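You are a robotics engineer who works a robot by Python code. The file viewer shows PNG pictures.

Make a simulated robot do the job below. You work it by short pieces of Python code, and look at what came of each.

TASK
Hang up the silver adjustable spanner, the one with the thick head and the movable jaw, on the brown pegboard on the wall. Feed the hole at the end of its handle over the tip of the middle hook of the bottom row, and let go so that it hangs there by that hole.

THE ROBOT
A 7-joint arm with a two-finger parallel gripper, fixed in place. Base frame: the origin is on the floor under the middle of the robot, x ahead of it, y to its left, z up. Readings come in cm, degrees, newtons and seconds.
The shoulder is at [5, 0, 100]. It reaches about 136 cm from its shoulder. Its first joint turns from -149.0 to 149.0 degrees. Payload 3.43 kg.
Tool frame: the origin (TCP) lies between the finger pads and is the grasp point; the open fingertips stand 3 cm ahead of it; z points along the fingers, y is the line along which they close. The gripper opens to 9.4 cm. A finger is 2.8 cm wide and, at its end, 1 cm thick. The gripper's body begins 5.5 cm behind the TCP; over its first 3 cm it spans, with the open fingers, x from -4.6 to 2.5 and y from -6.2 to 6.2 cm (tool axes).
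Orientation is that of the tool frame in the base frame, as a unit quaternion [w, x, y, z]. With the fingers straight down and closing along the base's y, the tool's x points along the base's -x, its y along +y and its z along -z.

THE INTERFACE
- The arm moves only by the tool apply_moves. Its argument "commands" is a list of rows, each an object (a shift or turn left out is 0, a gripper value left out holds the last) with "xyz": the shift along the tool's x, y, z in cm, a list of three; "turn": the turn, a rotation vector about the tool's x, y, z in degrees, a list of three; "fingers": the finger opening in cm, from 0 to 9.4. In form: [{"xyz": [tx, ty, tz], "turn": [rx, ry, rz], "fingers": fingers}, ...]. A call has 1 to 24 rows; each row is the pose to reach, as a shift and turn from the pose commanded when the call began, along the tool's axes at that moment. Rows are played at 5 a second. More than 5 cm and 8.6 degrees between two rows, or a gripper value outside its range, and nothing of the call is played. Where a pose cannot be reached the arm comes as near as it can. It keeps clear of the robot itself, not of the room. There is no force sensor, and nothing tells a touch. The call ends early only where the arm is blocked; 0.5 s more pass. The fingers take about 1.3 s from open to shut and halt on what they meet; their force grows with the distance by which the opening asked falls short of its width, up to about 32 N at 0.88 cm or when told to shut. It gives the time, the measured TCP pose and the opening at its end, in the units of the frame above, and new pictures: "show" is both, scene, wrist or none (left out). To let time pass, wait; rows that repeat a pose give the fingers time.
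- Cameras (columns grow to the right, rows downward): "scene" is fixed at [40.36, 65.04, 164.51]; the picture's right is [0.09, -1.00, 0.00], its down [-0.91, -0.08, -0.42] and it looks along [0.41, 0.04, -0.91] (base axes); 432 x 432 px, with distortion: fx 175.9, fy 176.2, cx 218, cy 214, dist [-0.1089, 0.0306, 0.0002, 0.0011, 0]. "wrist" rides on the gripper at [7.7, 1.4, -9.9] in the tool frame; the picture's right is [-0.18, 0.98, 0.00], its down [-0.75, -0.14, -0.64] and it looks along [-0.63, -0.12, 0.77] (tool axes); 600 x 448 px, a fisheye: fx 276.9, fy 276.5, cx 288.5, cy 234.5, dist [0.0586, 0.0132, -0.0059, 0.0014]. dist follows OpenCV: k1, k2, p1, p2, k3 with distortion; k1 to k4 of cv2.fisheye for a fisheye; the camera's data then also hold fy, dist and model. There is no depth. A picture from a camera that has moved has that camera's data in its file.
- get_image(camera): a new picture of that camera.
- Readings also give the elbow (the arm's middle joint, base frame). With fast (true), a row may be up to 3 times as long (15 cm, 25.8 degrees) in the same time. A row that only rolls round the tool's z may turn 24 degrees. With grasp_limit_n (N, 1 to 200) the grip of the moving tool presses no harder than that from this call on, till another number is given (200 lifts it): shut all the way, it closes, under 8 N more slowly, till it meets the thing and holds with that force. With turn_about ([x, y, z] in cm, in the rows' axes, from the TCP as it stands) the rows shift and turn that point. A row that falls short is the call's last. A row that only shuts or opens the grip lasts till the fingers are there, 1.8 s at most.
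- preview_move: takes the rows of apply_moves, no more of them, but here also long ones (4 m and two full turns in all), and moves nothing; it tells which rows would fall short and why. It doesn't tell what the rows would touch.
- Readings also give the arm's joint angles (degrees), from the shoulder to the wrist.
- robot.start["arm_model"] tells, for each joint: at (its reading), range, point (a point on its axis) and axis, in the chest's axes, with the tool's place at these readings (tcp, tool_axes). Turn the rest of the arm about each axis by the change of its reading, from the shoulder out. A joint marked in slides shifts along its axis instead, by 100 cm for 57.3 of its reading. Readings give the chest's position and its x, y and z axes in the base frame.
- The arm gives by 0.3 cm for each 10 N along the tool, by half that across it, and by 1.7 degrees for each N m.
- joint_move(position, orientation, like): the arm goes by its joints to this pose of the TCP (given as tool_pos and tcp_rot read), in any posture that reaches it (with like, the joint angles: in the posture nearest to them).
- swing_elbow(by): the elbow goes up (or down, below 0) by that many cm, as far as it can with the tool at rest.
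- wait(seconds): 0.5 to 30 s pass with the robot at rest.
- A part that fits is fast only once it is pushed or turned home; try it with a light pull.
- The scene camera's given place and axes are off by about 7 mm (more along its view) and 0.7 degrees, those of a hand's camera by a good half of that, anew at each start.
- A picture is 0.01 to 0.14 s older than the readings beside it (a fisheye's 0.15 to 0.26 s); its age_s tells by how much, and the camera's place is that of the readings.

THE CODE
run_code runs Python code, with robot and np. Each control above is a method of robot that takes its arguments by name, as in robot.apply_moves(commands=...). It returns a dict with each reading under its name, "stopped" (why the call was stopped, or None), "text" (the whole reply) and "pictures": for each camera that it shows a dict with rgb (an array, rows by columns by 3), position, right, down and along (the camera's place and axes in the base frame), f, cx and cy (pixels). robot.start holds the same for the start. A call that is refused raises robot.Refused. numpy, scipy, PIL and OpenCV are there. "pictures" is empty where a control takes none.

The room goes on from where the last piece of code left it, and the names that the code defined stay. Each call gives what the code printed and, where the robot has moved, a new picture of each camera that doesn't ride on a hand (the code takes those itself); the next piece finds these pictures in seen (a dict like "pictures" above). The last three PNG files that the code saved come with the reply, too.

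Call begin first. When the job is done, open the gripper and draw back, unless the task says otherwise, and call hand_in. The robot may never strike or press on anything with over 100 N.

Request:
begin()

```text
The code runs in /workdir/runs/start0.
clock: 0.0
tool_pos: [83.88, 49.71, 113.74]
tcp_rot: [-0.001, 0.0, 1.0, 0.0]
opening: 9.4
joint angles: [-32.2, 109.9, 15.3, 12.9, 0.0, -109.9, 32.2]
elbow: [76.03, 44.77, 130.17]
chest position: [0.02, 0.07, 100.03]
chest axes: [[1.0, 0.0, 0.0], [0.0, 1.0, 0.0], [0.0, 0.0, 1.0]]
at 0 s; pictures: scene
```

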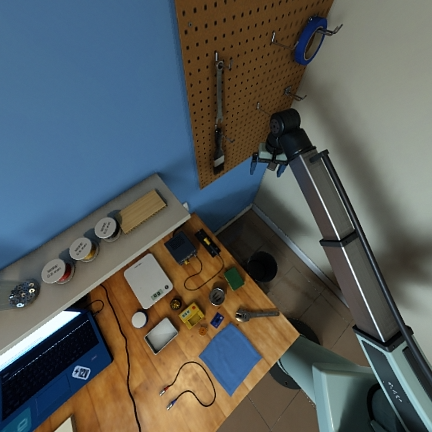

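```python
import cv2, json
from PIL import Image
print({k:v for k,v in robot.start.items() if k not in('pictures',)})
s=robot.get_image(camera='scene'); w=robot.get_image(camera='wrist')
print(s.keys(), s['text'])
ps=s['pictures']['scene']; pw=w['pictures']['wrist']
print({k:v for k,v in ps.items() if k!='rgb'});print({k:v for k,v in pw.items() if k!='rgb'})
def save(p,name,box=None,sc=2):
    im=Image.fromarray(p['rgb'] if isinstance(p,dict) else p)
    if box: im=im.crop(box)
    im=im.resize((int(im.width*sc),int(im.height*sc)),Image.BICUBIC); im.save(name)
save(ps,'s.png',sc=3); save(pw,'w.png',sc=2)
```

```text
{'stopped': None, 'text': 'clock: 0.0\ntool_pos: [83.88, 49.71, 113.74]\ntcp_rot: [-0.001, 0.0, 1.0, 0.0]\nopening: 9.4\njoint angles: [-32.2, 109.9, 15.3, 12.9, 0.0, -109.9, 32.2]\nelbow: [76.03, 44.77, 130.17]\nchest position: [0.02, 0.07, 100.03]\nchest axes: [[1.0, 0.0, 0.0], [0.0, 1.0, 0.0], [0.0, 0.0, 1.0]]', 'clock': 0.0, 'tool_pos': [83.88, 49.71, 113.74], 'tcp_rot': [-0.001, 0.0, 1.0, 0.0], 'opening': 9.4, 'joint angles': [-32.2, 109.9, 15.3, 12.9, 0.0, -109.9, 32.2], 'elbow': [76.03, 44.77, 130.17], 'chest position': [0.02, 0.07, 100.03], 'chest axes': [[1.0, 0.0, 0.0], [0.0, 1.0, 0.0], [0.0, 0.0, 1.0]], 'arm_model': {'at': [-32.22, 109.86, 15.29, 12.9, 0.0, -109.86, 32.23], 'range': [[-147.0, 147.0], [38.0, 138.0], [0.0, 19.0], [0.0, 19.0], [-164.0, 164.0], [-115.0, 115.0], [-172.0, 172.0]], 'point': [[5.0, 0.0, -13.0], [5.0, 0.0, 0.0], [56.47, 32.44, 21.98], [75.97, 44.73, 30.3], [75.97, 44.73, 30.3], [83.93, 49.75, 33.7], [83.93, 49.75, 27.2]], 'axis': [[0.0, 0.0, -1.0], [0.5332, -0.846, 0.0], [0.7957, 0.5015, 0.3397], [0.7957, 0.5015, 0.3397], [0.7957, 0.5015, 0.3397], [0.5332, -0.846, 0.0], [0.0001, 0.0, -1.0]], 'slides': [False, False, True,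 True, False, False, False], 'tcp': [83.93, 49.75, 13.7], 'tool_axes': [[-1.0, 0.0001, -0.0001], [0.0001, 1.0, 0.0], [0.0001, 0.0, -1.0]]}}
dict_keys(['stopped', 'text', 'taken', 'pictures']) taken
{'position': array([ 40.36,  65.04, 164.51]), 'right': array([ 0.0917, -0.9958,  0.    ]), 'down': array([-0.9059, -0.0834, -0.4153]), 'along': array([ 0.4135,  0.0381, -0.9097]), 'f': 175.9, 'cx': 218.0, 'cy': 214.0, 'fy': 176.2, 'dist': array([-0.1089,  0.0306,  0.0002,  0.0011,  0.    ]), 'model': 'radial', 'age_s': 0.064}
{'position': array([ 76.17,  51.28, 123.72]), 'right': array([ 1.853e-01,  9.827e-01, -4.000e-04]), 'down': array([ 0.7535, -0.1418,  0.6418]), 'along': array([ 0.6307, -0.1192, -0.7668]), 'f': 276.9, 'cx': 288.5, 'cy': 234.5, 'fy': 276.5, 'dist': array([ 0.0586,  0.0132, -0.0059,  0.0014]), 'model': 'fisheye', 'age_s': 0.225}
at 0 s; pictures: s.png, w.png
```

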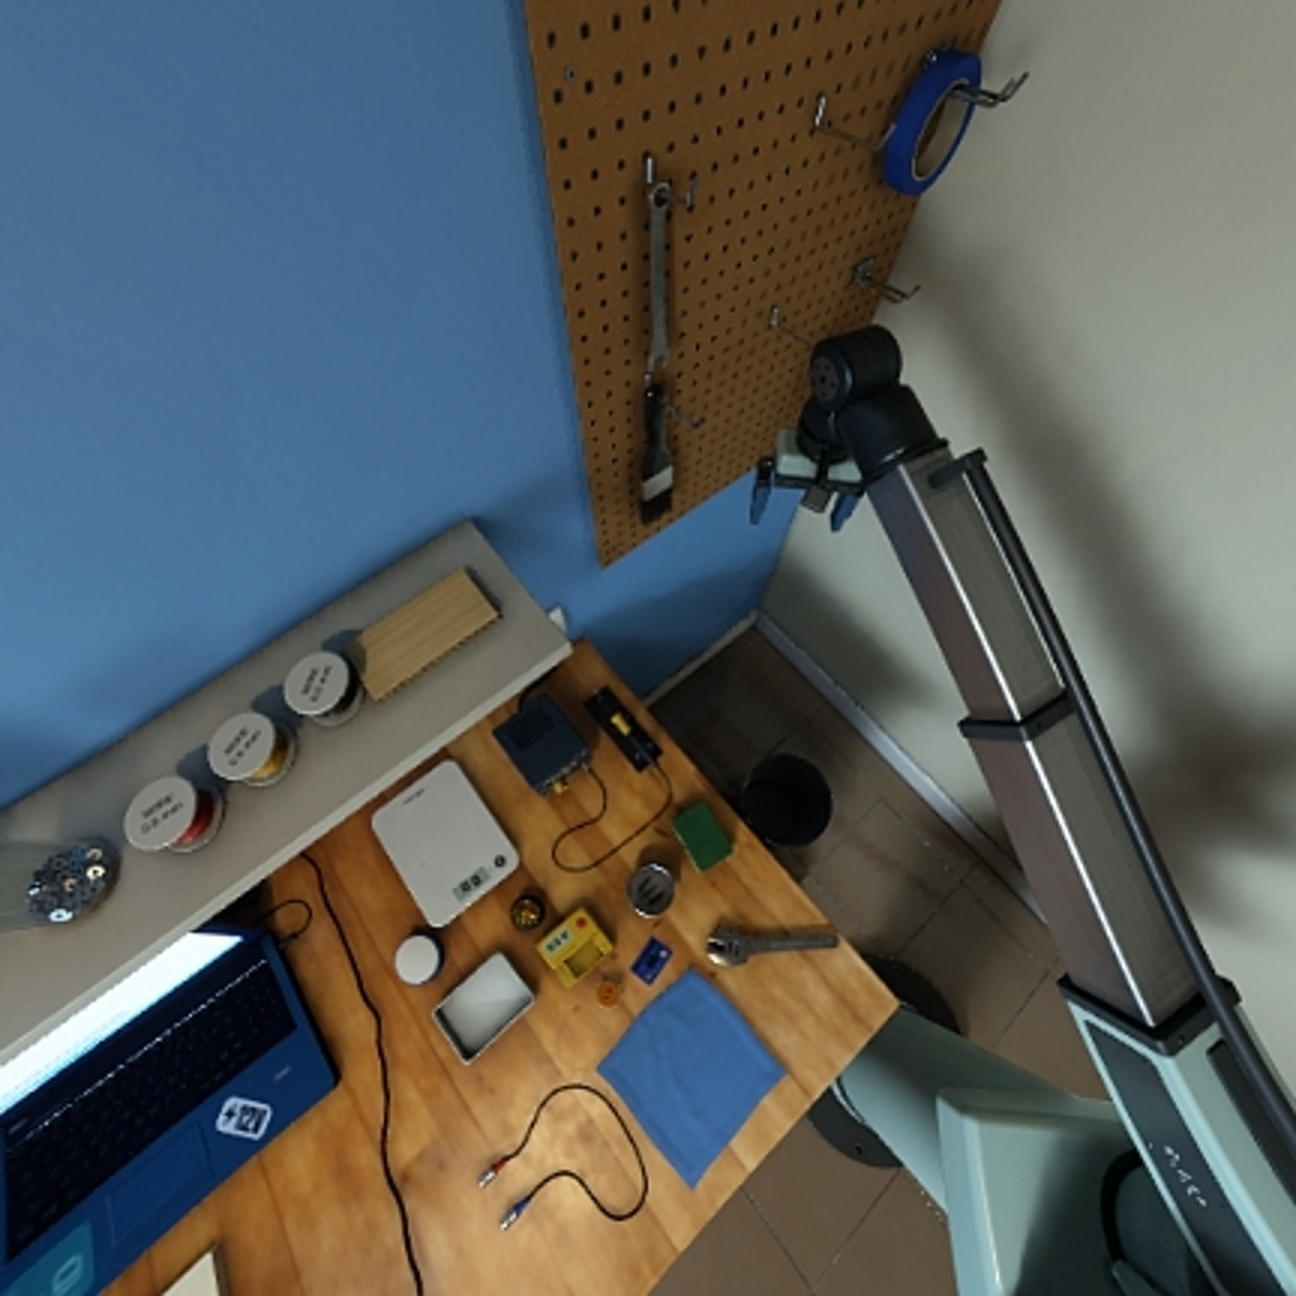

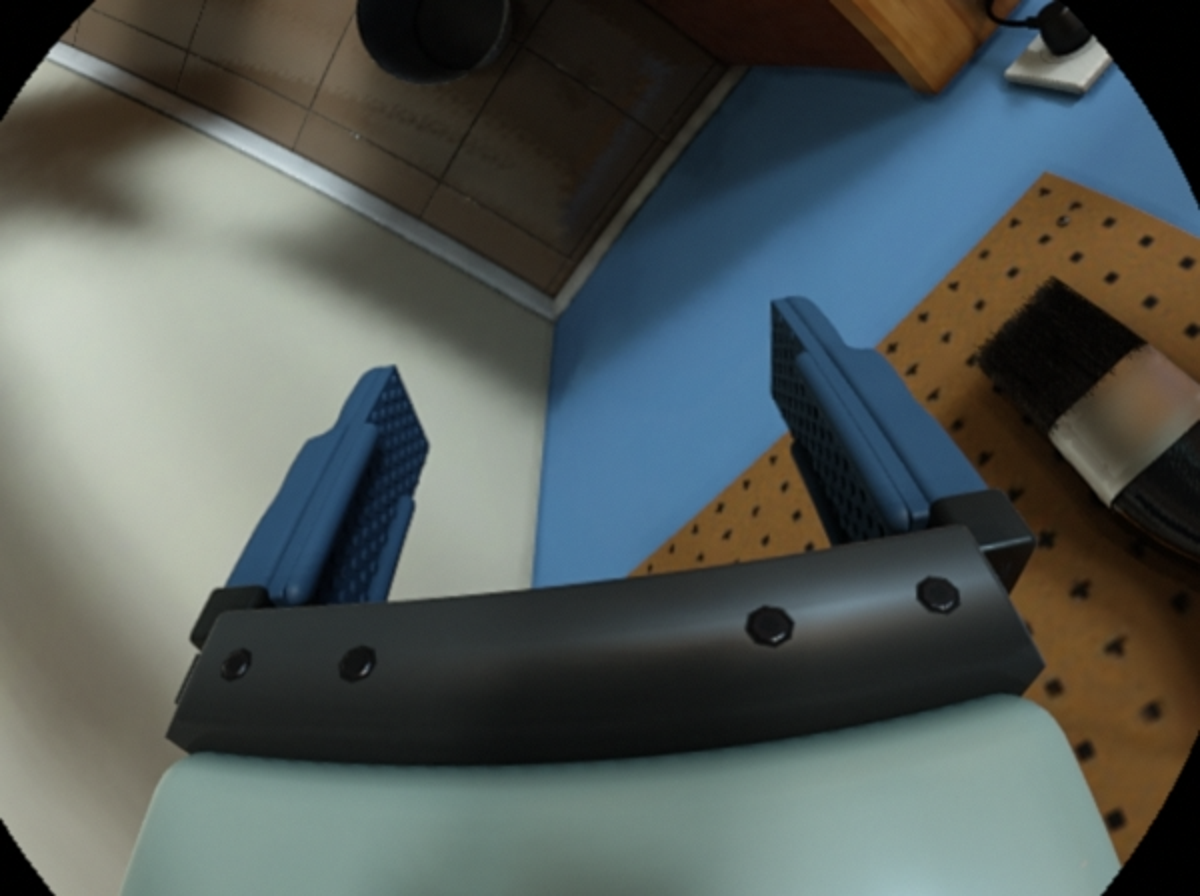

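```python
from scipy.spatial.transform import Rotation as Rot
np.set_printoptions(precision=2,suppress=True,linewidth=150)
def K(p): return np.array([[p['f'],0,p['cx']],[0,p['fy'],p['cy']],[0,0,1.]])
def Rc(p): return np.array([p['right'],p['down'],p['along']]).T
def ray(p,uv):
    uv=np.array(uv,float).reshape(-1,1,2)
    if p['model']=='fisheye':
        xy=(uv.reshape(-1,2)-[p['cx'],p['cy']])/[p['f'],p['fy']]
        td=np.linalg.norm(xy,axis=1); t=td.copy(); k=p['dist']
        for _ in range(20):
            f=t*(1+k[0]*t**2+k[1]*t**4+k[2]*t**6+k[3]*t**8)-td
            t=t-f/(1+3*k[0]*t**2+5*k[1]*t**4+7*k[2]*t**6+9*k[3]*t**8)
        d=np.c_[xy/np.maximum(td,1e-9)[:,None]*np.sin(t)[:,None],np.cos(t)]
    else:
        n=cv2.undistortPointsIter(uv,K(p),np.array(p['dist']),None,None,(3,100,1e-9)).reshape(-1,2)
        d=np.c_[n,np.ones(len(n))]
    d=d@Rc(p).T; d/=np.linalg.norm(d,axis=1)[:,None]
    return d[0] if len(d)==1 else d
def proj(p,X):
    X=np.array(X,float).reshape(-1,3); c=(X-p['position'])@Rc(p)
    if p['model']=='fisheye':
        r=np.linalg.norm(c[:,:2],axis=1); t=np.arctan2(r,c[:,2]);k=p['dist']
        td=t*(1+k[0]*t**2+k[1]*t**4+k[2]*t**6+k[3]*t**8)
        uv=c[:,:2]/np.maximum(r,1e-9)[:,None]*td[:,None]*[p['f'],p['fy']]+[p['cx'],p['cy']]
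    else:
        uv=cv2.projectPoints(c,np.zeros(3),np.zeros(3),K(p),np.array(p['dist']))[0].reshape(-1,2)
    return uv[0] if len(uv)==1 else uv
def hit(p,uv,n=(0,0,1),d=75):
    r=ray(p,uv); n=np.array(n,float); t=(d-p['position']@n)/(r@n)
    return p['position']+r*np.array(t)[...,None]
def tri(obs):
    A=np.zeros((3,3));b=np.zeros(3)
    for p,uv in obs:
        r=ray(p,uv);M=np.eye(3)-np.outer(r,r);A+=M;b+=M@p['position']
    X=np.linalg.solve(A,b)
    return X,[float(np.linalg.norm(proj(p,X)-uv).round(1)) for p,uv in obs]
S=lambda u,v:((u+.5)/3-.5,(v+.5)/3-.5)
W=lambda u,v:((u+.5)/2-.5,(v+.5)/2-.5)
print('pb corner',tri([(ps,S(603,568)),(pw,W(1045,172))]))
print('desk corner',tri([(ps,S(583,640)),(pw,W(935,92))]))
print('room corner',tri([(ps,S(757,618)),(pw,W(556,305))]),hit(ps,S(757,618),d=0),hit(pw,W(556,305),d=0))
print('brush',tri([(ps,S(643,522)),(pw,W(1055,278))]))
for n,uv in dict(c1=(583,640),c2=(898,1003),e=(650,1290),head=(725,945),tail=(835,940)).items(): print(n,hit(ps,S(*uv),d=75))
print(hit(ps,S(650,700),d=0),hit(ps,S(1040,920),d=0))
```

```text
pb corner (array([82.88, 76.8 , 96.05]), [0.8, 3.5])
desk corner (array([80.28, 82.16, 74.9 ]), [0.4, 1.2])
room corner (array([124.09,  37.81,   7.01]), [0.5, 1.2]) [128.03  37.1    0.  ] [126.75  36.49   0.  ]
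brush (array([ 85.64,  70.84, 104.45]), [0.9, 4.4])
c1 [80.42 82.28 75.  ]
c2 [25.54 27.24 75.  ]
e [-9.15 61.26 75.  ]
head [31.8  53.59 75.  ]
tail [33.69 36.68 75.  ]
[94.62 71.68  0.  ] [ 36.56 -48.79   0.  ]
at 0 s; pictures: none, as the robot has not moved
```

```python
n=np.array([0.70,0.714,0]);n/=np.linalg.norm(n); l=np.array([-n[1],n[0],0]); up=np.array([0,0,1.])
dW=n@[82.88,76.8,96]
def room(X): X=np.array(X); return np.array([X@n,X@l,X[2]])
print(dW, room([83.88,49.71,113.7]))
for nm,uv in dict(tl=(650,170),tm=(820,112),tr=(935,60),bl=(650,385),bm=(774,318),br=(863,270),c=(603,568)).items():
    X=hit(ps,S(*uv),n,dW); print(nm,X,room(X))
save(ps,'s.png',box=(200,0,360,190),sc=7)
save(ps,'s2.png',box=(200,270,310,350),sc=9)
def q2R(q): return Rot.from_quat([q[1],q[2],q[3],q[0]]).as_matrix()
def R2q(R): q=Rot.from_matrix(R).as_quat(); return [float(q[3]),float(q[0]),float(q[1]),float(q[2])]
cur=dict(p=np.array(robot.start['tool_pos']),R=q2R(robot.start['tcp_rot']))
last=robot.start
def rows_to(wps,step=4.0,ang=7.0):
    p0,R0=cur['p'],cur['R']; rows=[]; pa,Ra=p0,R0
    for pb,Rb in wps:
        pb=np.array(pb,float); rv=Rot.from_matrix(Ra.T@Rb).as_rotvec()
        N=max(1,int(np.ceil(max(np.linalg.norm(pb-pa)/step,np.degrees(np.linalg.norm(rv))/ang))))
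        for i in range(1,N+1):
            rows.append((pa+(pb-pa)*i/N,Ra@Rot.from_rotvec(rv*i/N).as_matrix()))
        pa,Ra=pb,Rb
    return rows
def rel(rows):
    p0,R0=cur['p'],cur['R']
    return [dict(xyz=[float(x) for x in R0.T@(p-p0)],turn=[float(x) for x in np.degrees(Rot.from_matrix(R0.T@R).as_rotvec())]) for p,R in rows]
def rep(r):
    global last; last=r
    pm=np.array(r['tool_pos']);Rm=q2R(r['tcp_rot'])
    print('t',r['clock'],'pos',pm,'room',room(pm),'err',pm-cur['p'],np.degrees(Rot.from_matrix(cur['R'].T@Rm).as_rotvec()),'open',r['opening'],'J',r['joint angles'],'stop',r['stopped'])
def go(wps,step=4.0,ang=7.0,**kw):
    rows=rows_to(wps,step,ang)
    while rows:
        ch,rows=rows[:24],rows[24:]
        r=robot.apply_moves(commands=rel(ch),**kw)
        cur['p'],cur['R']=ch[-1]
        if r['stopped'] or np.linalg.norm(np.array(r['tool_pos'])-cur['p'])>0.8:
            rep(r);print(r['text']); cur['p']=np.array(r['tool_pos']);cur['R']=q2R(r['tcp_rot']); raise RuntimeError('short')
    rep(r); return r
def prev(wps):
    print(robot.preview_move(commands=rel(wps))['text'])
def wr():
    p=robot.get_image(camera='wrist')['pictures']['wrist']; p['tp']=np.array(last['tool_pos']);p['tR']=q2R(last['tcp_rot']); return p
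def sc(): return robot.get_image(camera='scene')['pictures']['scene']
def frame(z,x):
    z=np.array(z,float);z/=np.linalg.norm(z);x=np.array(x,float);x=x-z*(x@z);x/=np.linalg.norm(x);return np.array([x,np.cross(z,x),z]).T
def unroom(a,b,c): return a*n+b*l+c*up
```

```text
112.86271258385526 [ 94.22 -25.1  113.7 ]
tl [ 89.79  70.03 145.05] [112.86 -15.09 145.05]
tm [104.38  55.72 144.55] [112.86 -35.53 144.55]
tr [116.81  43.54 144.93] [112.86 -52.93 144.93]
bl [ 89.66  70.15 124.59] [112.86 -14.91 124.59]
bm [103.97  56.13 124.36] [112.86 -34.95 124.36]
br [116.63  43.71 124.4 ] [112.86 -52.68 124.4 ]
c [82.82 76.86 96.81] [112.86  -5.33  96.81]
at 0 s; pictures: s.png, s2.png
```

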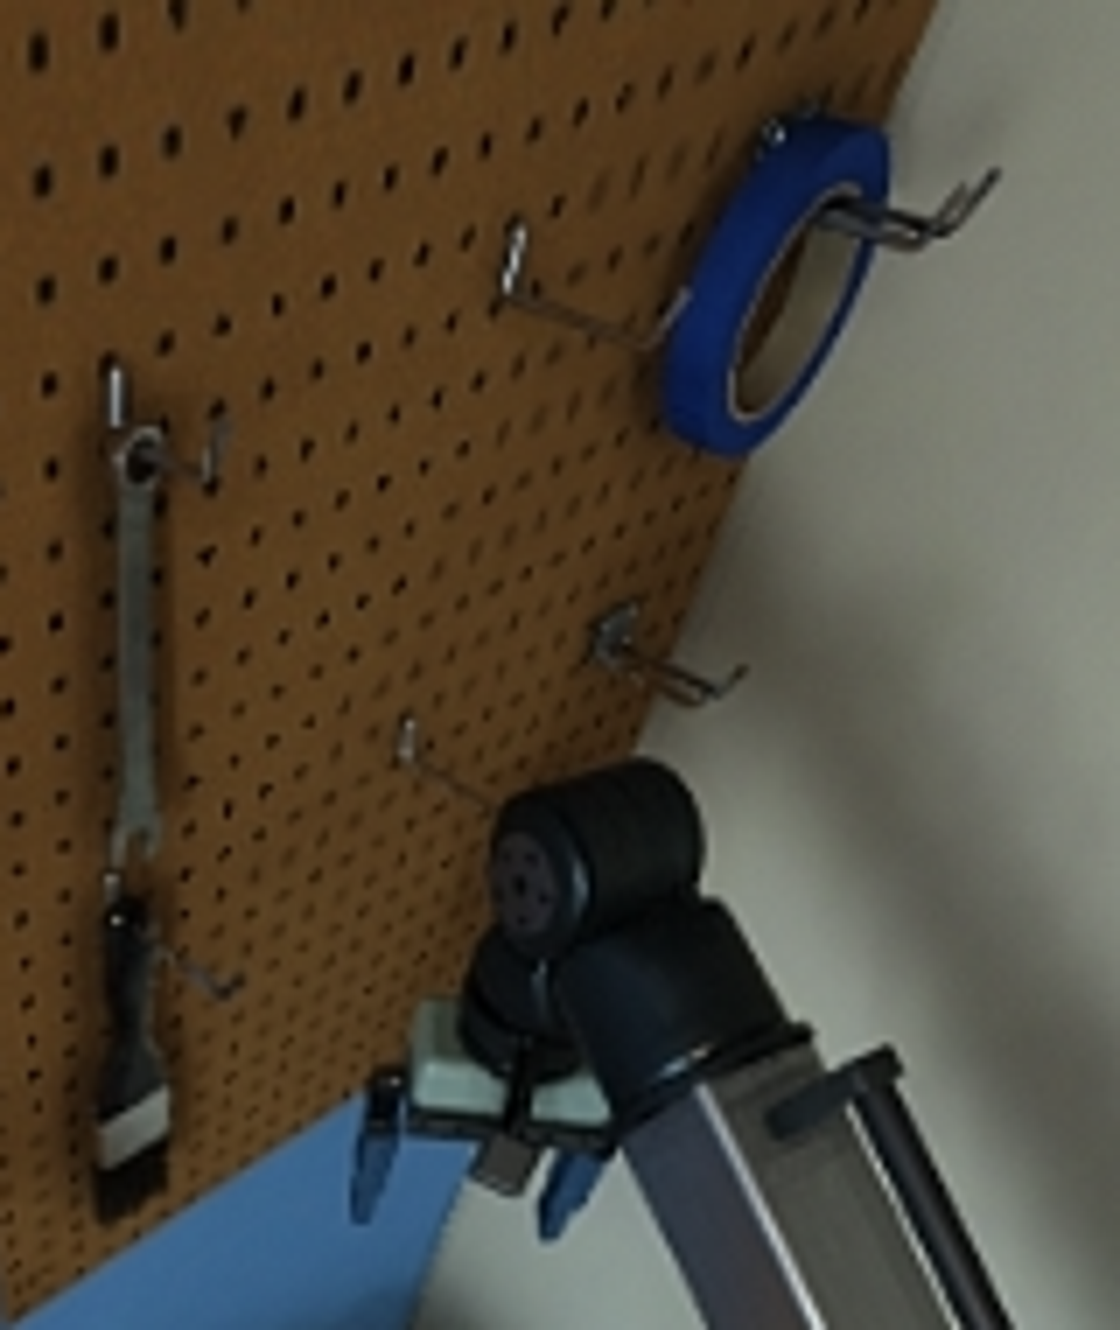

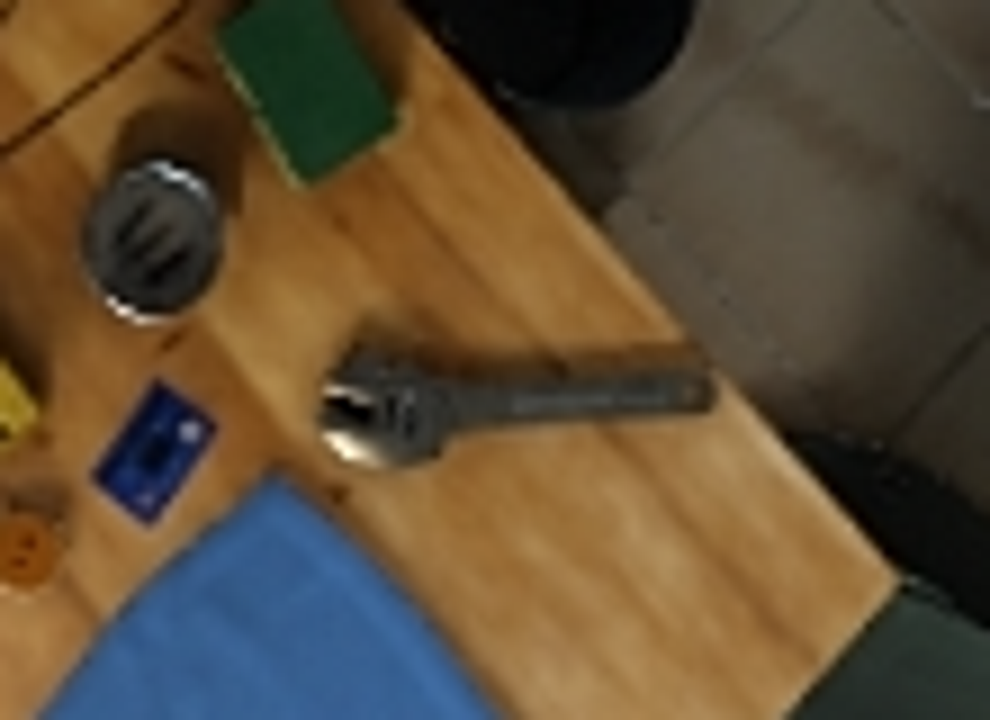

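```python
am=robot.start['arm_model']
def fk(q):
    T=np.eye(4); pts=[]
    for i in range(7):
        a=np.array(am['axis'][i]);a=a/np.linalg.norm(a);p=np.array(am['point'][i]);d=q[i]-am['at'][i];M=np.eye(4)
        if am['slides'][i]: M[:3,3]=a*d*100/57.3
        else:
            R=Rot.from_rotvec(a*np.radians(d)).as_matrix();M[:3,:3]=R;M[:3,3]=p-R@p
        T=T@M
    return T[:3,:3]@am['tcp']+T[:3,3]+[0,0,100.03],T[:3,:3]@np.array(am['tool_axes']).T
from scipy.optimize import least_squares
rng=np.array(am['range'])
def ik(p,R,q0):
    def f(q):
        a,B=fk(q);return np.r_[a-p,30*Rot.from_matrix(R.T@B).as_rotvec(),0.01*(q[2]-q[3])]
    r=least_squares(f,np.clip(q0,rng[:,0]+.01,rng[:,1]-.01),bounds=(rng[:,0],rng[:,1]));return r.x,r.cost
def allik(p,R):
    out=[]
    for j5 in(-120,0,120):
        for j6 in(-60,60):
            for j7 in(-120,0,120):
                q,c=ik(p,R,[-35,100,10,10,j5,j6,j7])
                if c<1e-2 and not any(np.abs(q-o).max()<2 for o in out): out.append(q)
    return out
def Rwall(tilt): 
    t=np.radians(tilt); return frame(n*np.cos(t)-up*np.sin(t),up)
for t in(0,20,45,60):
    print(t,allik(unroom(105,-35,123)-Rwall(t)@[7.7,0,2.5],Rwall(t)))
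print('view',allik(unroom(90,-35,120),Rwall(0)))
Rg=frame([0,0,-1],[0.11,-1,0])
print('grasp',allik(np.array([32.7,45,78]),Rg))
print('grasp view',allik(np.array([32.7,47,92]),Rg))
```

```text
0 [array([ -23.87,  100.18,   10.42,   10.42, -113.97,   23.85,  -64.08]), array([-23.87, 100.18,  10.42,  10.42,  66.06, -23.87, 115.9 ])]
20 [array([ -23.55,  105.62,   10.61,   10.61, -148.01,   41.67,  -32.88]), array([-23.55, 105.61,  10.61,  10.61,  32.  , -41.68, 147.1 ])]
45 [array([ -24.15,  111.23,   12.13,   12.13, -163.96,   69.04,  -21.37]), array([-24.15, 111.23,  12.13,  12.13,  16.05, -69.05, 158.63])]
60 [array([-24.96, 113.38,  13.55,  13.55,  10.18, -85.08, 161.08])]
view [array([ -20.27,  105.19,    7.51,    7.51, -119.01,   29.24,  -57.56]), array([-20.27, 105.19,   7.51,   7.51,  61.01, -29.25, 122.42])]
grasp [array([-58.38,  87.8 ,   0.83,   0.83,   0.  , -87.8 , -37.89])]
grasp view [array([ -59.48,  102.37,    1.68,    1.68,    0.  , -102.38,  -36.79])]
at 0 s; pictures: none, as the robot has not moved
```

```python
def gojoint(q1,N=None,**kw):
    q0=np.array(last['joint angles']);q1=np.array(q1,float)
    N=N or int(np.ceil(np.abs(q1-q0).max()/5))+1
    wps=[fk(q0+(q1-q0)*i/N) for i in range(1,N+1)]
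    return wps
go([(unroom(70,-30,113),cur['R'])])
q=ik(unroom(90,-35,120),Rwall(0),[-20,105,7,7,61,-29,122])[0]
wps=gojoint(q); print(np.array([room(p) for p,R in wps[::3]]))
go(wps+[(unroom(90,-35,120),Rwall(0))])
v0=wr(); save(v0,'w.png')
```

```text
t 1.9 pos [ 70.45  28.89 112.76] room [ 69.95 -30.08 112.76] err [ 0.02 -0.09 -0.24] [-0.11 -0.11 -0.  ] open 9.4 J [-23.8, 114.7, 9.3, 7.1, 0.1, -114.6, 23.8] stop None
[[ 71.46 -29.88 112.34]
 [ 76.09 -29.2  111.45]
 [ 80.35 -28.54 111.68]
 [ 84.01 -28.3  112.89]
 [ 86.9  -28.8  114.78]
 [ 88.88 -30.27 116.96]
 [ 89.88 -32.78 118.97]]
t 9.8 pos [ 88.01  39.73 119.98] room [ 89.98 -35.03 119.98] err [ 0.01 -0.03 -0.02] [ 0.13 -0.04  0.11] open 9.4 J [-20.2, 105.2, 8.5, 6.5, 61.1, -29.4, 122.4] stop None
at 10 s; pictures: scene, w.png
```

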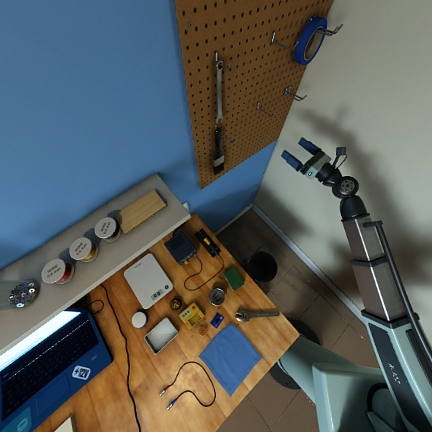

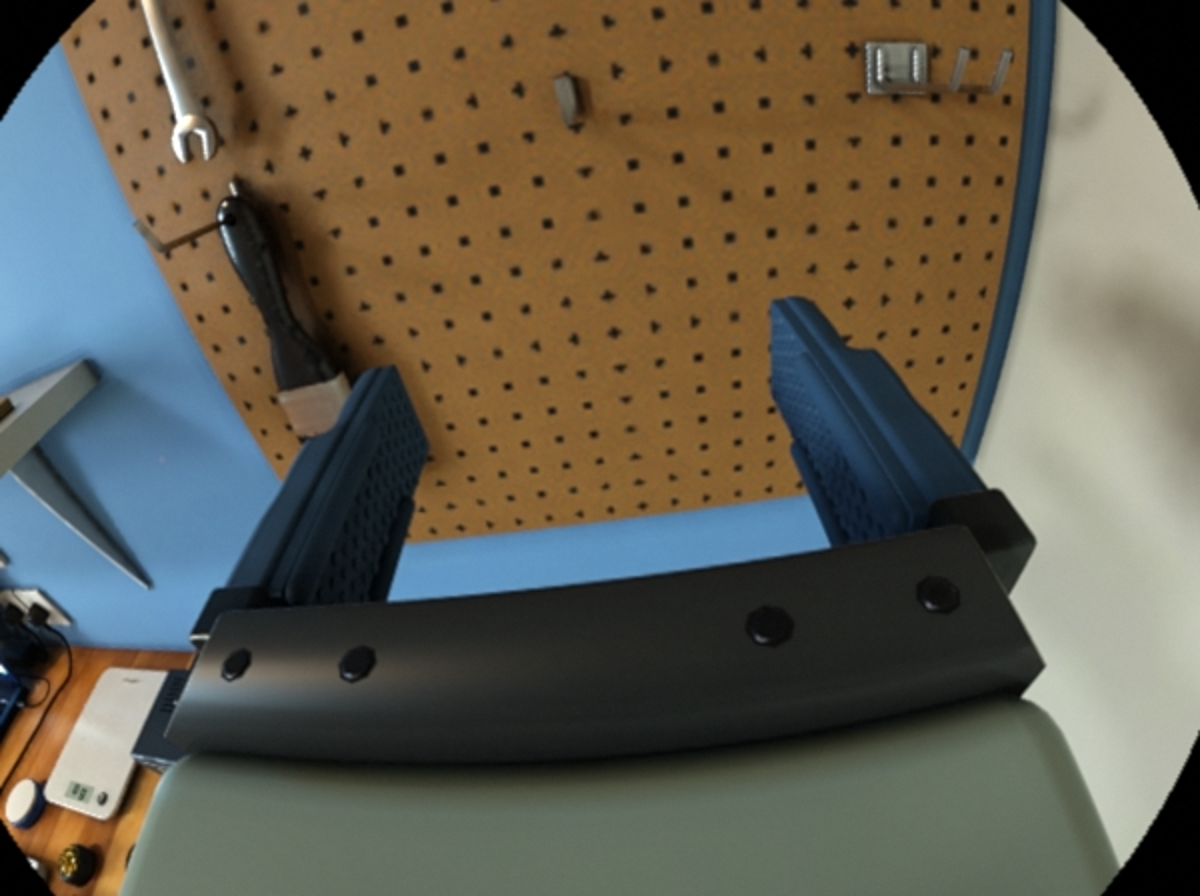

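```python
views=[v0]
for pos in [(95,-26,121),(95,-44,121)]:
    go([(unroom(*pos),Rwall(0))]); views.append(wr())
save(views[1],'w1.png');save(views[2],'w2.png')
s1=sc(); save(s1,'s.png',box=(240,75,320,135),sc=12)
```

```text
t 10.9 pos [ 85.04  49.63 120.97] room [ 94.97 -25.98 120.97] err [-0.03 -0.01 -0.03] [ 0.02 -0.15  0.06] open 9.4 J [-28.2, 105.6, 9.0, 7.0, 49.2, -23.3, 133.2] stop None
t 12.2 pos [ 97.87  36.92 120.99] room [ 94.88 -44.04 120.99] err [-0.06 -0.11 -0.01] [ 0.2  -0.07  0.03] open 9.4 J [-16.0, 104.3, 10.9, 9.0, 66.6, -32.8, 117.2] stop None
at 12 s; pictures: scene, w1.png, w2.png, s.png
```

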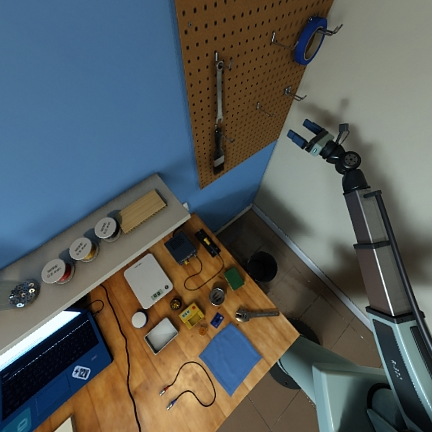

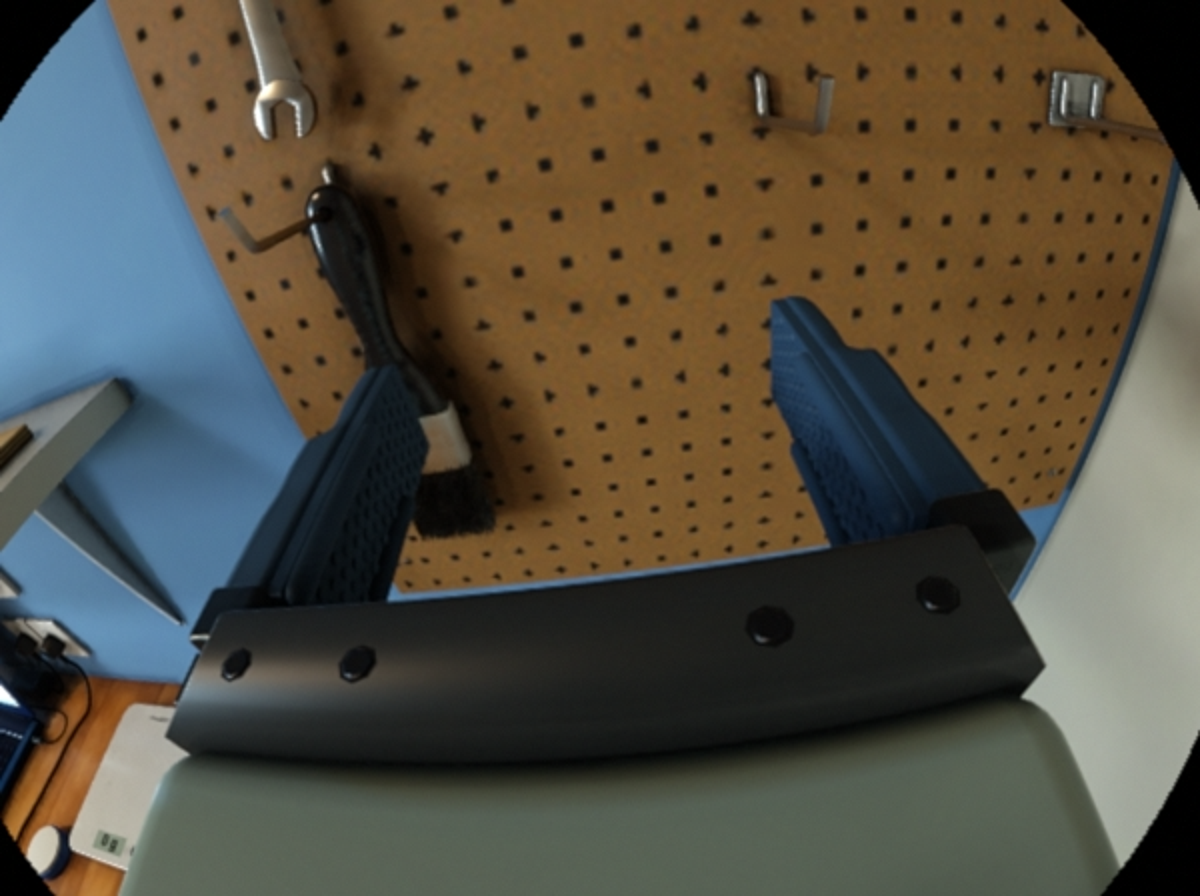

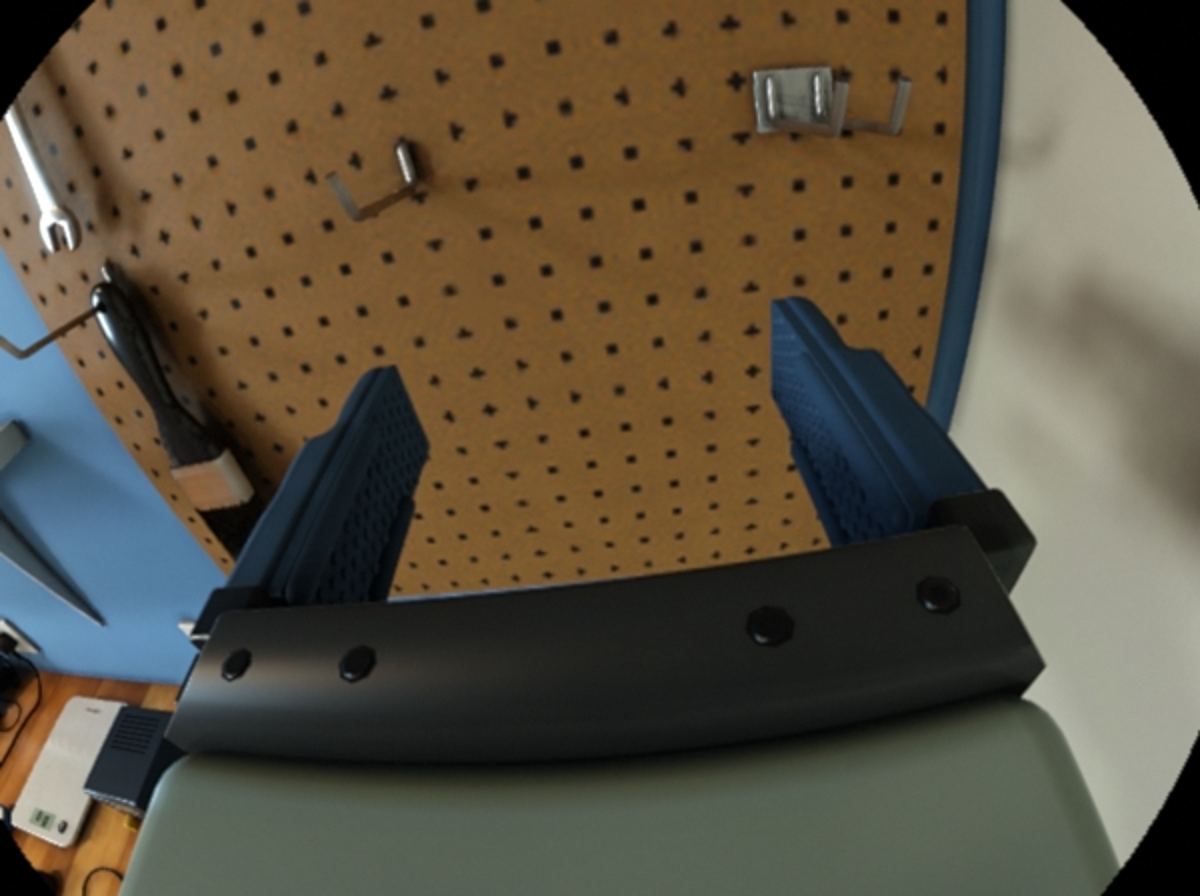

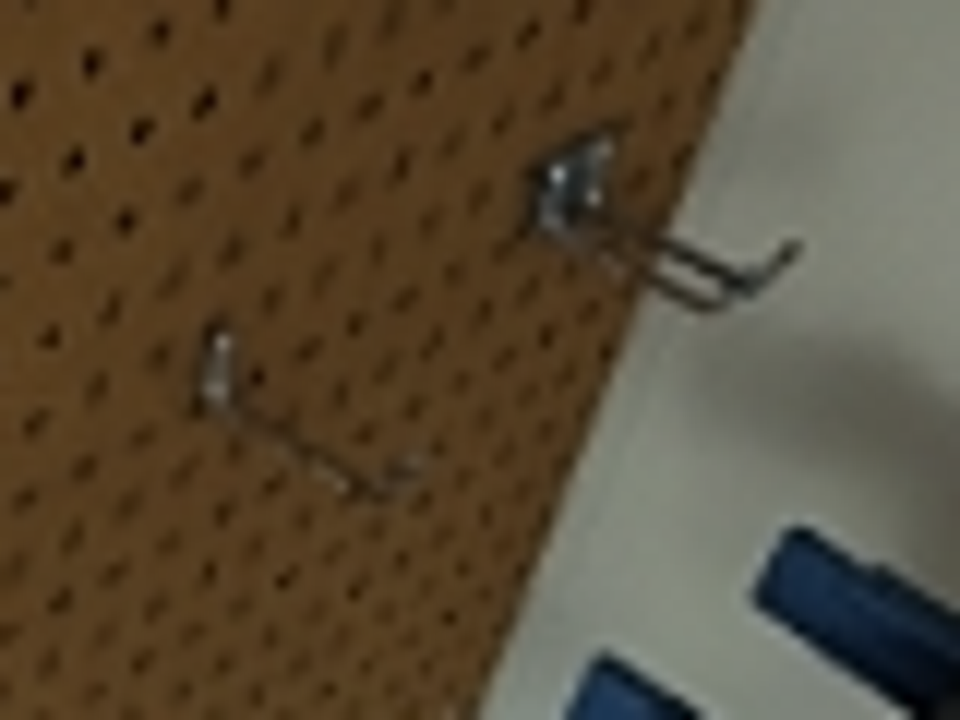

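```python
from PIL import ImageDraw
def zoom(p,c,hw=30,hh=None,s=10,marks=None,gain=1.0,grid=True):
    hh=hh or hw
    x0=int(round(c[0]))-hw;y0=int(round(c[1]))-hh
    a=np.clip(p['rgb'].astype(float)*gain,0,255).astype(np.uint8)
    im=Image.fromarray(a).crop((x0,y0,x0+2*hw,y0+2*hh)).resize((2*hw*s,2*hh*s),Image.BICUBIC)
    d=ImageDraw.Draw(im)
    if grid:
        for x in range(x0,x0+2*hw):
            if x%10==0: X=(x-x0+.5)*s; d.line([X,0,X,10],fill='yellow'); d.text((X+2,10),str(x),fill='yellow')
        for y in range(y0,y0+2*hh):
            if y%10==0: Y=(y-y0+.5)*s; d.line([0,Y,10,Y],fill='yellow'); d.text((12,Y-4),str(y),fill='yellow')
    if marks is not None:
        for m in np.array(marks).reshape(-1,2):
            X=(m[0]-x0+.5)*s;Y=(m[1]-y0+.5)*s; d.ellipse([X-2,Y-2,X+2,Y+2],fill='cyan')
    print('crop origin',x0,y0,'scale',s)
    return im
def tile(ims,name,cols=None):
    cols=cols or len(ims); w=max(i.width for i in ims);h=max(i.height for i in ims);rows=-(-len(ims)//cols)
    T=Image.new('RGB',(w*cols,h*rows))
    for k,i in enumerate(ims):T.paste(i,((k%cols)*w,(k//cols)*h))
    T.save(name)
tile([zoom(views[0],(284,50),gain=1.5),zoom(views[1],(396,50),gain=1.5),zoom(views[2],(186,90),gain=1.5)],'z.png')
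```

```text
crop origin 254 20 scale 10
crop origin 366 20 scale 10
crop origin 156 60 scale 10
at 12 s; pictures: z.png
```

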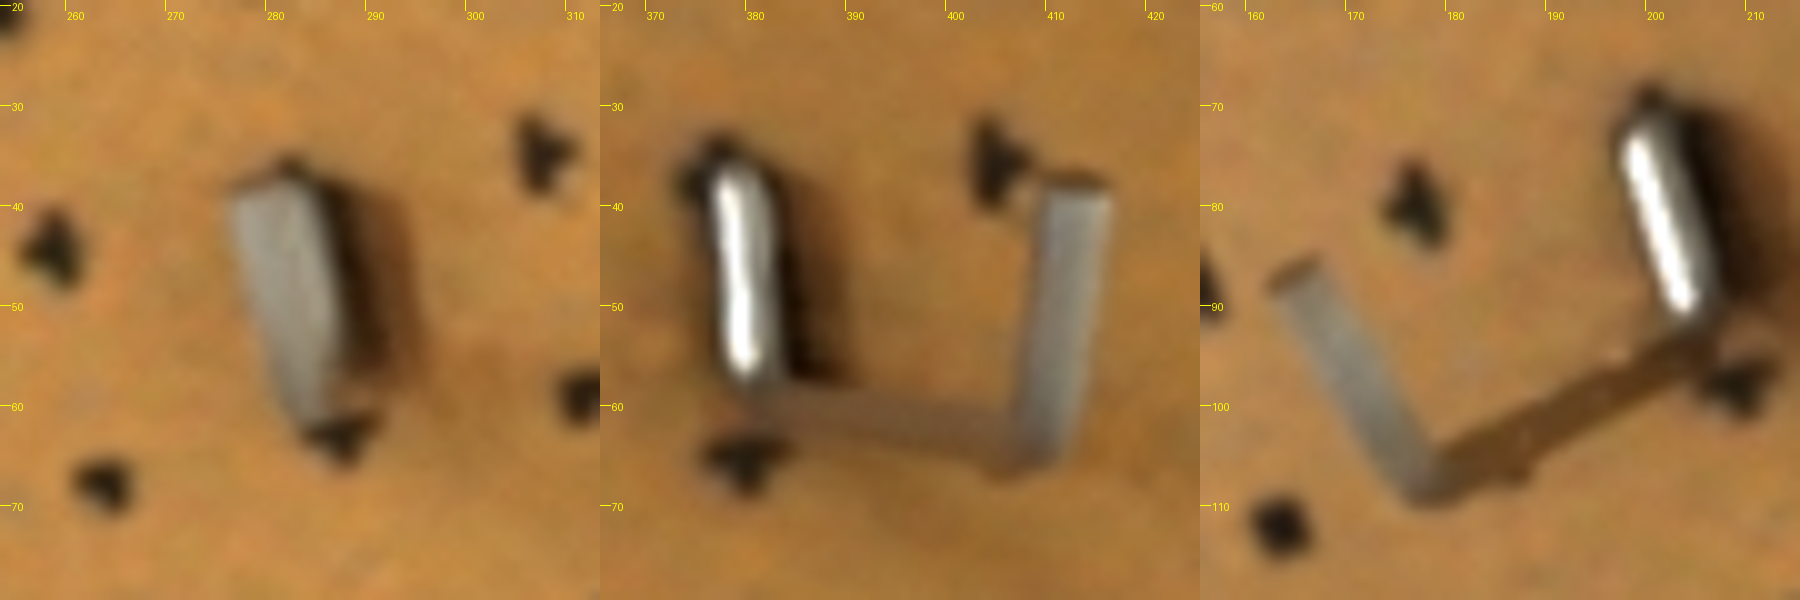

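```python
for nm,o in dict(tip=[(0,(279.5,37.8)),(1,(413.3,37.7)),(2,(164.8,87.0))],bend=[(1,(408.8,63.3)),(2,(177.8,107.3))],root=[(1,(380.3,58.8)),(2,(204.8,93.3))],top=[(1,(379,37.5)),(2,(200,73.5))]).items():
    X,e=tri([(views[i],uv) for i,uv in o]); print(nm,room(X),e, np.linalg.norm(X-views[1]['position']))
```

```text
tip [105.41 -35.76 127.64] [1.5, 2.6, 1.8] 21.891119903107473
bend [106.41 -35.83 125.75] [1.9, 1.8] 23.02002526624454
root [113.9  -35.84 125.31] [1.9, 1.8] 30.111141280315447
top [114.06 -35.92 127.39] [1.9, 1.8] 30.11427893992516
at 12 s; pictures: none, as the robot has not moved
```

```python
tip=unroom(105.4,-35.8,127.6)
def Rv(tilt,yaw=0,roll=0): return Rot.from_euler('z',yaw,degrees=True).as_matrix()@Rwall(tilt)@Rot.from_euler('z',roll,degrees=True).as_matrix()
plan=[(Rv(0,35,0),[3,0,11]),(Rv(20,20,-25),[3,0,12]),(Rv(30,0,0),[6,0,8]),(Rv(55,0,0),[8,0,7]),(Rv(30,-35,-15),[3,0,11]),(Rv(10,-45,-20),[2,0,11])]
q=np.array(last['joint angles'])
for R,t in plan:
    p=tip-R@t; q,c=ik(p,R,q)
    print(room(p),room(p+R@[0,5.7,3]),room(p+R@[0,-5.7,3]),room(p+R@[7.7,1.4,-9.9]),q,round(c,4))
```

```text
[ 96.39 -42.11 124.6 ] [102.12 -45.06 124.6 ] [ 95.58 -35.72 124.6 ] [ 89.08 -48.93 132.3 ] [-12.39 105.04  12.79  12.79  84.07 -68.96 106.15] 0.0
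[ 94.36 -41.17 129.15] [ 99.55 -44.77 130.39] [ 94.47 -35.63 125.86] [ 87.38 -41.6  139.65] [-14.54 112.83  12.23  12.23  53.3  -65.67 103.15] 0.0
[ 95.47 -35.8  126.4 ] [ 98.07 -41.5  124.9 ] [ 98.07 -30.1  124.9 ] [ 90.75 -37.2  138.02] [-22.21 114.1   11.19  11.19  23.73 -58.56 154.9 ] 0.0
[ 94.83 -35.8  128.75] [ 96.55 -41.5  126.29] [ 96.55 -30.1  126.29] [ 95.46 -37.2  141.27] [-23.59 117.64  13.53  13.53  12.45 -84.77 160.55] 0.0
[ 95.96 -30.14 130.59] [ 95.54 -36.56 130.37] [100.65 -26.7  127.81] [ 92.5  -26.94 142.3 ] [-30.45 117.49  11.27  11.27 -11.12 -59.68 172.  ] 20.4515
[ 97.03 -28.39 127.66] [ 95.57 -34.51 129.06] [102.66 -26.46 125.22] [ 92.01 -21.51 136.98] [-31.66 113.56   9.9    9.9  -20.95 -40.73 172.  ] 64.8766
at 12 s; pictures: none, as the robot has not moved
```

```python
plan=[(Rv(0,35,0),[3,0,13]),(Rv(20,20,-25),[3,0,12]),(Rv(30,0,0),[6,0,8]),(Rv(55,0,0),[8,0,7]),(Rv(30,-30,-45),[3,0,12]),(Rv(15,-42,-65),[2,0,13])]
q=np.array(last['joint angles']);ok=True
for R,t in plan:
    p=tip-R@t; q,c=ik(p,R,q)
    print(room(p),room(p+R@[0,5.7,3]),room(p+R@[0,-5.7,3]),room(p+R@[7.7,1.4,-9.9]),q,round(c,4)); ok&=c<1e-2
if ok:
    for R,t in plan:
        go([(tip-R@t,R)]); robot.wait(seconds=0.5); views.append(wr())
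    tile([Image.fromarray(v['rgb']) for v in views[3:]],'z.png',3)
```

```text
[ 94.75 -43.26 124.6 ] [100.48 -46.2  124.6 ] [ 93.94 -36.87 124.6 ] [ 87.44 -50.08 132.3 ] [-11.22 105.16  12.59  12.59  84.37 -70.1  106.15] 0.0
[ 94.36 -41.17 129.15] [ 99.55 -44.77 130.39] [ 94.47 -35.63 125.86] [ 87.38 -41.6  139.65] [-14.54 112.83  12.23  12.23  53.3  -65.67 103.15] 0.0
[ 95.47 -35.8  126.4 ] [ 98.07 -41.5  124.9 ] [ 98.07 -30.1  124.9 ] [ 90.75 -37.2  138.02] [-22.21 114.1   11.19  11.19  23.73 -58.56 154.9 ] 0.0
[ 94.83 -35.8  128.75] [ 96.55 -41.5  126.29] [ 96.55 -30.1  126.29] [ 95.46 -37.2  141.27] [-23.59 117.64  13.53  13.53  12.45 -84.77 160.55] 0.0
[ 94.42 -31.91 131.76] [ 96.4  -37.71 133.75] [ 96.94 -28.71 126.77] [ 92.01 -25.37 142.29] [-31.03 118.02  11.13  11.13 -15.48 -59.87 150.79] 0.0
[ 94.69 -28.6  130.15] [ 96.23 -33.22 134.36] [ 97.46 -27.85 124.38] [ 92.73 -18.24 137.08] [-36.61 114.41  10.15  10.15 -42.72 -50.93 154.77] 0.0
t 13.6 pos [ 97.26  37.51 124.61] room [ 94.87 -43.19 124.61] err [0.04 0.13 0.01] [ 0.14 -0.23 -0.02] open 9.4 J [-11.3, 105.2, 13.5, 11.7, 84.2, -70.2, 106.3] stop None
t 15.6 pos [ 95.48  38.51 129.22] room [ 94.34 -41.22 129.22] err [ 0.02 -0.05  0.07] [-0.11  0.12  0.04] open 9.4 J [-14.5, 112.9, 13.2, 11.3, 53.3, -65.6, 103.3] stop None
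t 17.7 pos [ 92.42  43.17 126.36] room [ 95.53 -35.77 126.36] err [ 0.02  0.06 -0.04] [-0.07  0.16  0.11] open 9.4 J [-22.3, 114.0, 12.1, 10.3, 23.6, -58.3, 155.2] stop None
t 19.5 pos [ 91.97  42.61 128.78] room [ 94.81 -35.84 128.78] err [ 0.02 -0.04  0.03] [-0.29 -0.01 -0.07] open 9.4 J [-23.6, 117.7, 14.4, 12.7, 12.2, -84.7, 160.5] stop None
t 21.8 pos [ 88.81  45.18 131.74] room [ 94.44 -31.79 131.74] err [-0.08  0.1  -0.02] [-0.21 -0.12 -0.52] open 9.4 J [-31.2, 118.0, 11.9, 10.3, -15.8, -59.7, 150.6] stop None
t 23.7 pos [ 86.64  47.51 130.27] room [ 94.58 -28.61 130.27] err [-0.07 -0.09  0.12] [-0.08  0.25 -0.11] open 9.4 J [-36.6, 114.4, 10.9, 9.3, -42.7, -50.7, 154.7] stop None
at 24 s; pictures: scene, z.png
```

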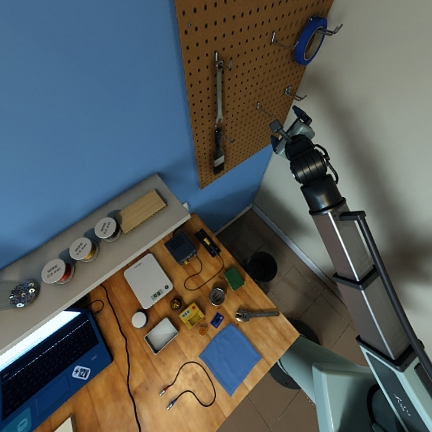

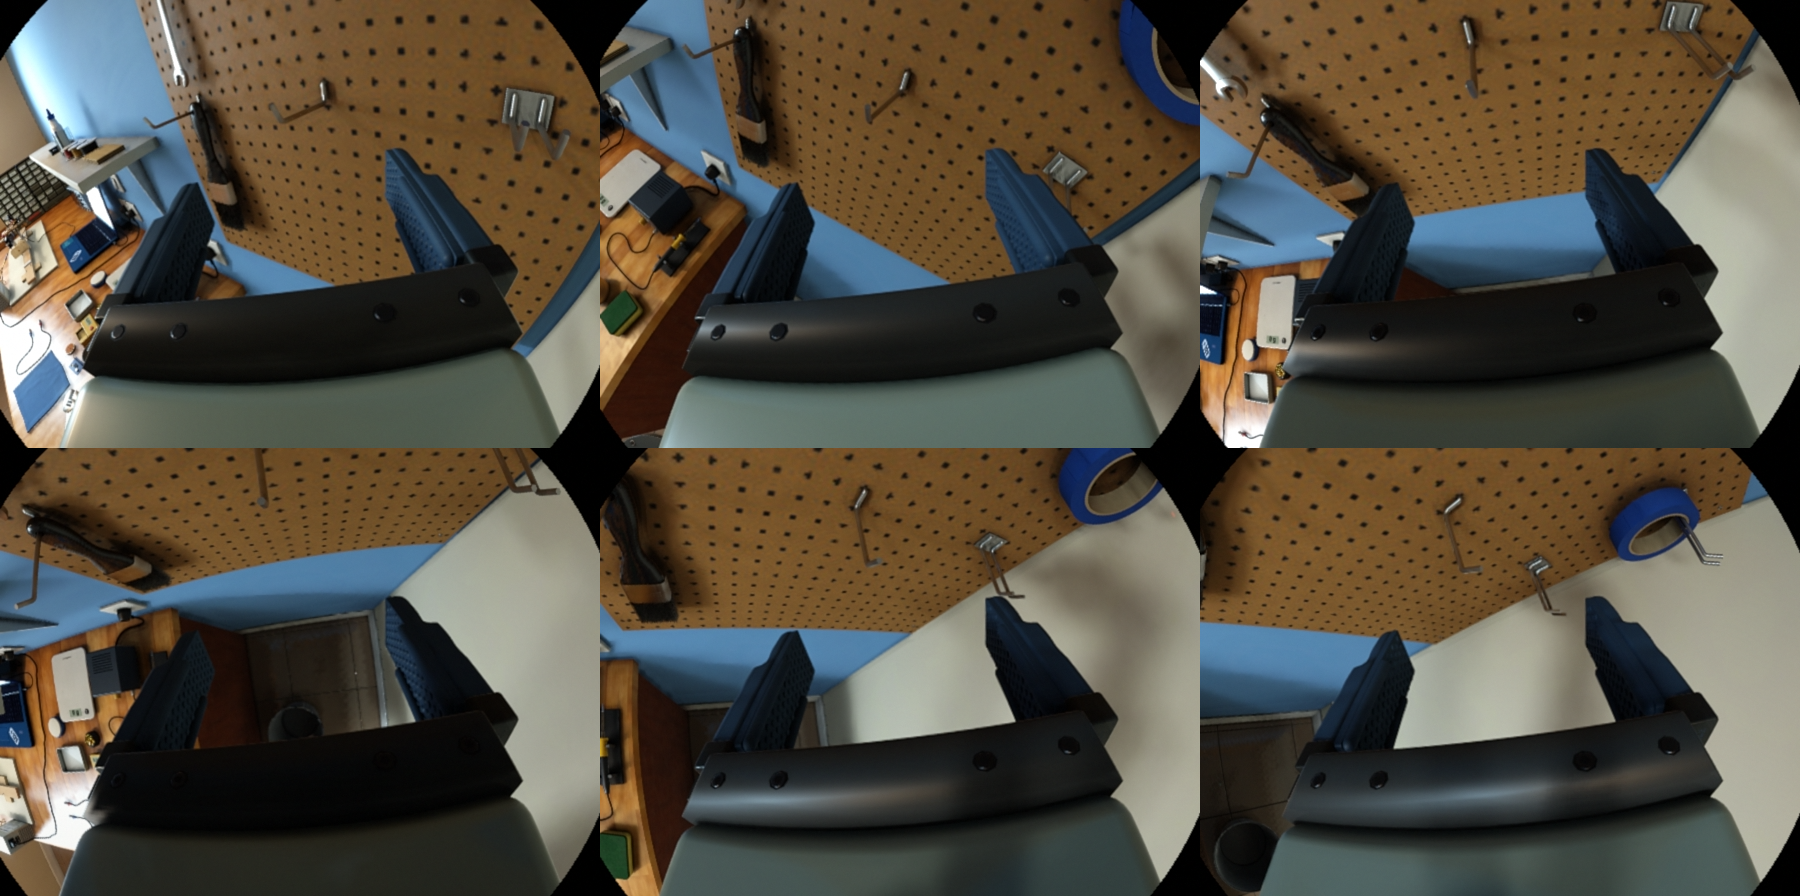

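```python
from scipy import ndimage as ndi
def holes(p):
    a=p['rgb'].astype(np.float32); r=a[...,0]
    bg=np.stack([cv2.medianBlur(p['rgb'][...,k].copy(),21) for k in range(3)],-1).astype(np.float32)
    brown=(bg[...,0]>1.25*bg[...,1])&(bg[...,1]>1.3*bg[...,2])&(bg[...,0]>55)
    brown=ndi.binary_erosion(brown,iterations=4)
    d=1-r/np.maximum(bg[...,0],1)
    m=(d>0.33); lab,N=ndi.label(m); out=[]
    for i,sl in enumerate(ndi.find_objects(lab)):
        mm=lab[sl]==i+1; A=mm.sum()
        if A<7 or A>110 or max(mm.shape)>15: continue
        if not brown[sl][mm].all(): continue
        w=(d[sl]-0.25)*mm; cy,cx=ndi.center_of_mass(w)
        out.append((cx+sl[1].start,cy+sl[0].start))
    return np.array(out)
H=[holes(v) for v in views]; print([len(h) for h in H])
import matplotlib
```

```text
[198, 192, 185, 146, 151, 160, 106, 138, 146]
Traceback (most recent call last):
  File "code11", line 18, in <module>
    import matplotlib
ModuleNotFoundError: No module named 'matplotlib'
at 24 s; pictures: none, as the robot has not moved
```

```python
H=[holes(v) for v in views]
im=Image.new('RGB',(1400,1200),'white');d=ImageDraw.Draw(im)
cols=['red','green','blue','orange','purple','black','cyan','magenta','brown']
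for v,h,c in zip(views,H,cols):
    X=hit(v,h,n,114.2); a=X@l; z=X[:,2]
    for aa,zz in zip(a,z):
        x=(-aa)*20;y=(145-zz)*20; d.ellipse([x-3,y-3,x+3,y+3],fill=c)
    m=(abs(a+36)<12)&(abs(z-122)<12)
    best=max((abs(np.exp(2j*np.pi*a[m]/P).mean())+abs(np.exp(2j*np.pi*z[m]/P).mean()),P) for P in np.arange(2.2,2.9,.005))
    print(len(h),best,np.angle(np.exp(2j*np.pi*(a[m]+35.8)/2.54).mean())/2/np.pi*2.54,np.angle(np.exp(2j*np.pi*(z[m]-125)/2.54).mean())/2/np.pi*2.54)
im.save('z.png')
```

```text
198 (np.float64(1.9867032411013092), np.float64(2.7349999999999888)) 0.14223521163653555 -0.7464717209210425
192 (np.float64(1.9444499406181572), np.float64(2.7499999999999885)) 0.06132619968326203 -0.49082764468323786
185 (np.float64(1.9829471038257154), np.float64(2.7599999999999882)) -0.3236601975273819 -0.7768640729731838
146 (np.float64(1.9746588052641758), np.float64(2.7449999999999886)) 1.0262910509437655 -0.8940823462906738
151 (np.float64(1.9786014664231364), np.float64(2.7499999999999885)) 0.7613099095337753 1.1162831282455283
160 (np.float64(1.981099902230513), np.float64(2.779999999999988)) 0.5512849547824712 0.9890449305507746
106 (np.float64(1.8626904729144274), np.float64(2.779999999999988)) 0.7117213722894834 0.4208260315006727
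138 (np.float64(1.8971999603916618), np.float64(2.7899999999999876)) -0.3636115480728477 0.6896057176022887
146 (np.float64(1.9108485275256997), np.float64(2.774999999999988)) -0.738544105235734 1.0133423606866865
at 24 s; pictures: z.png
```

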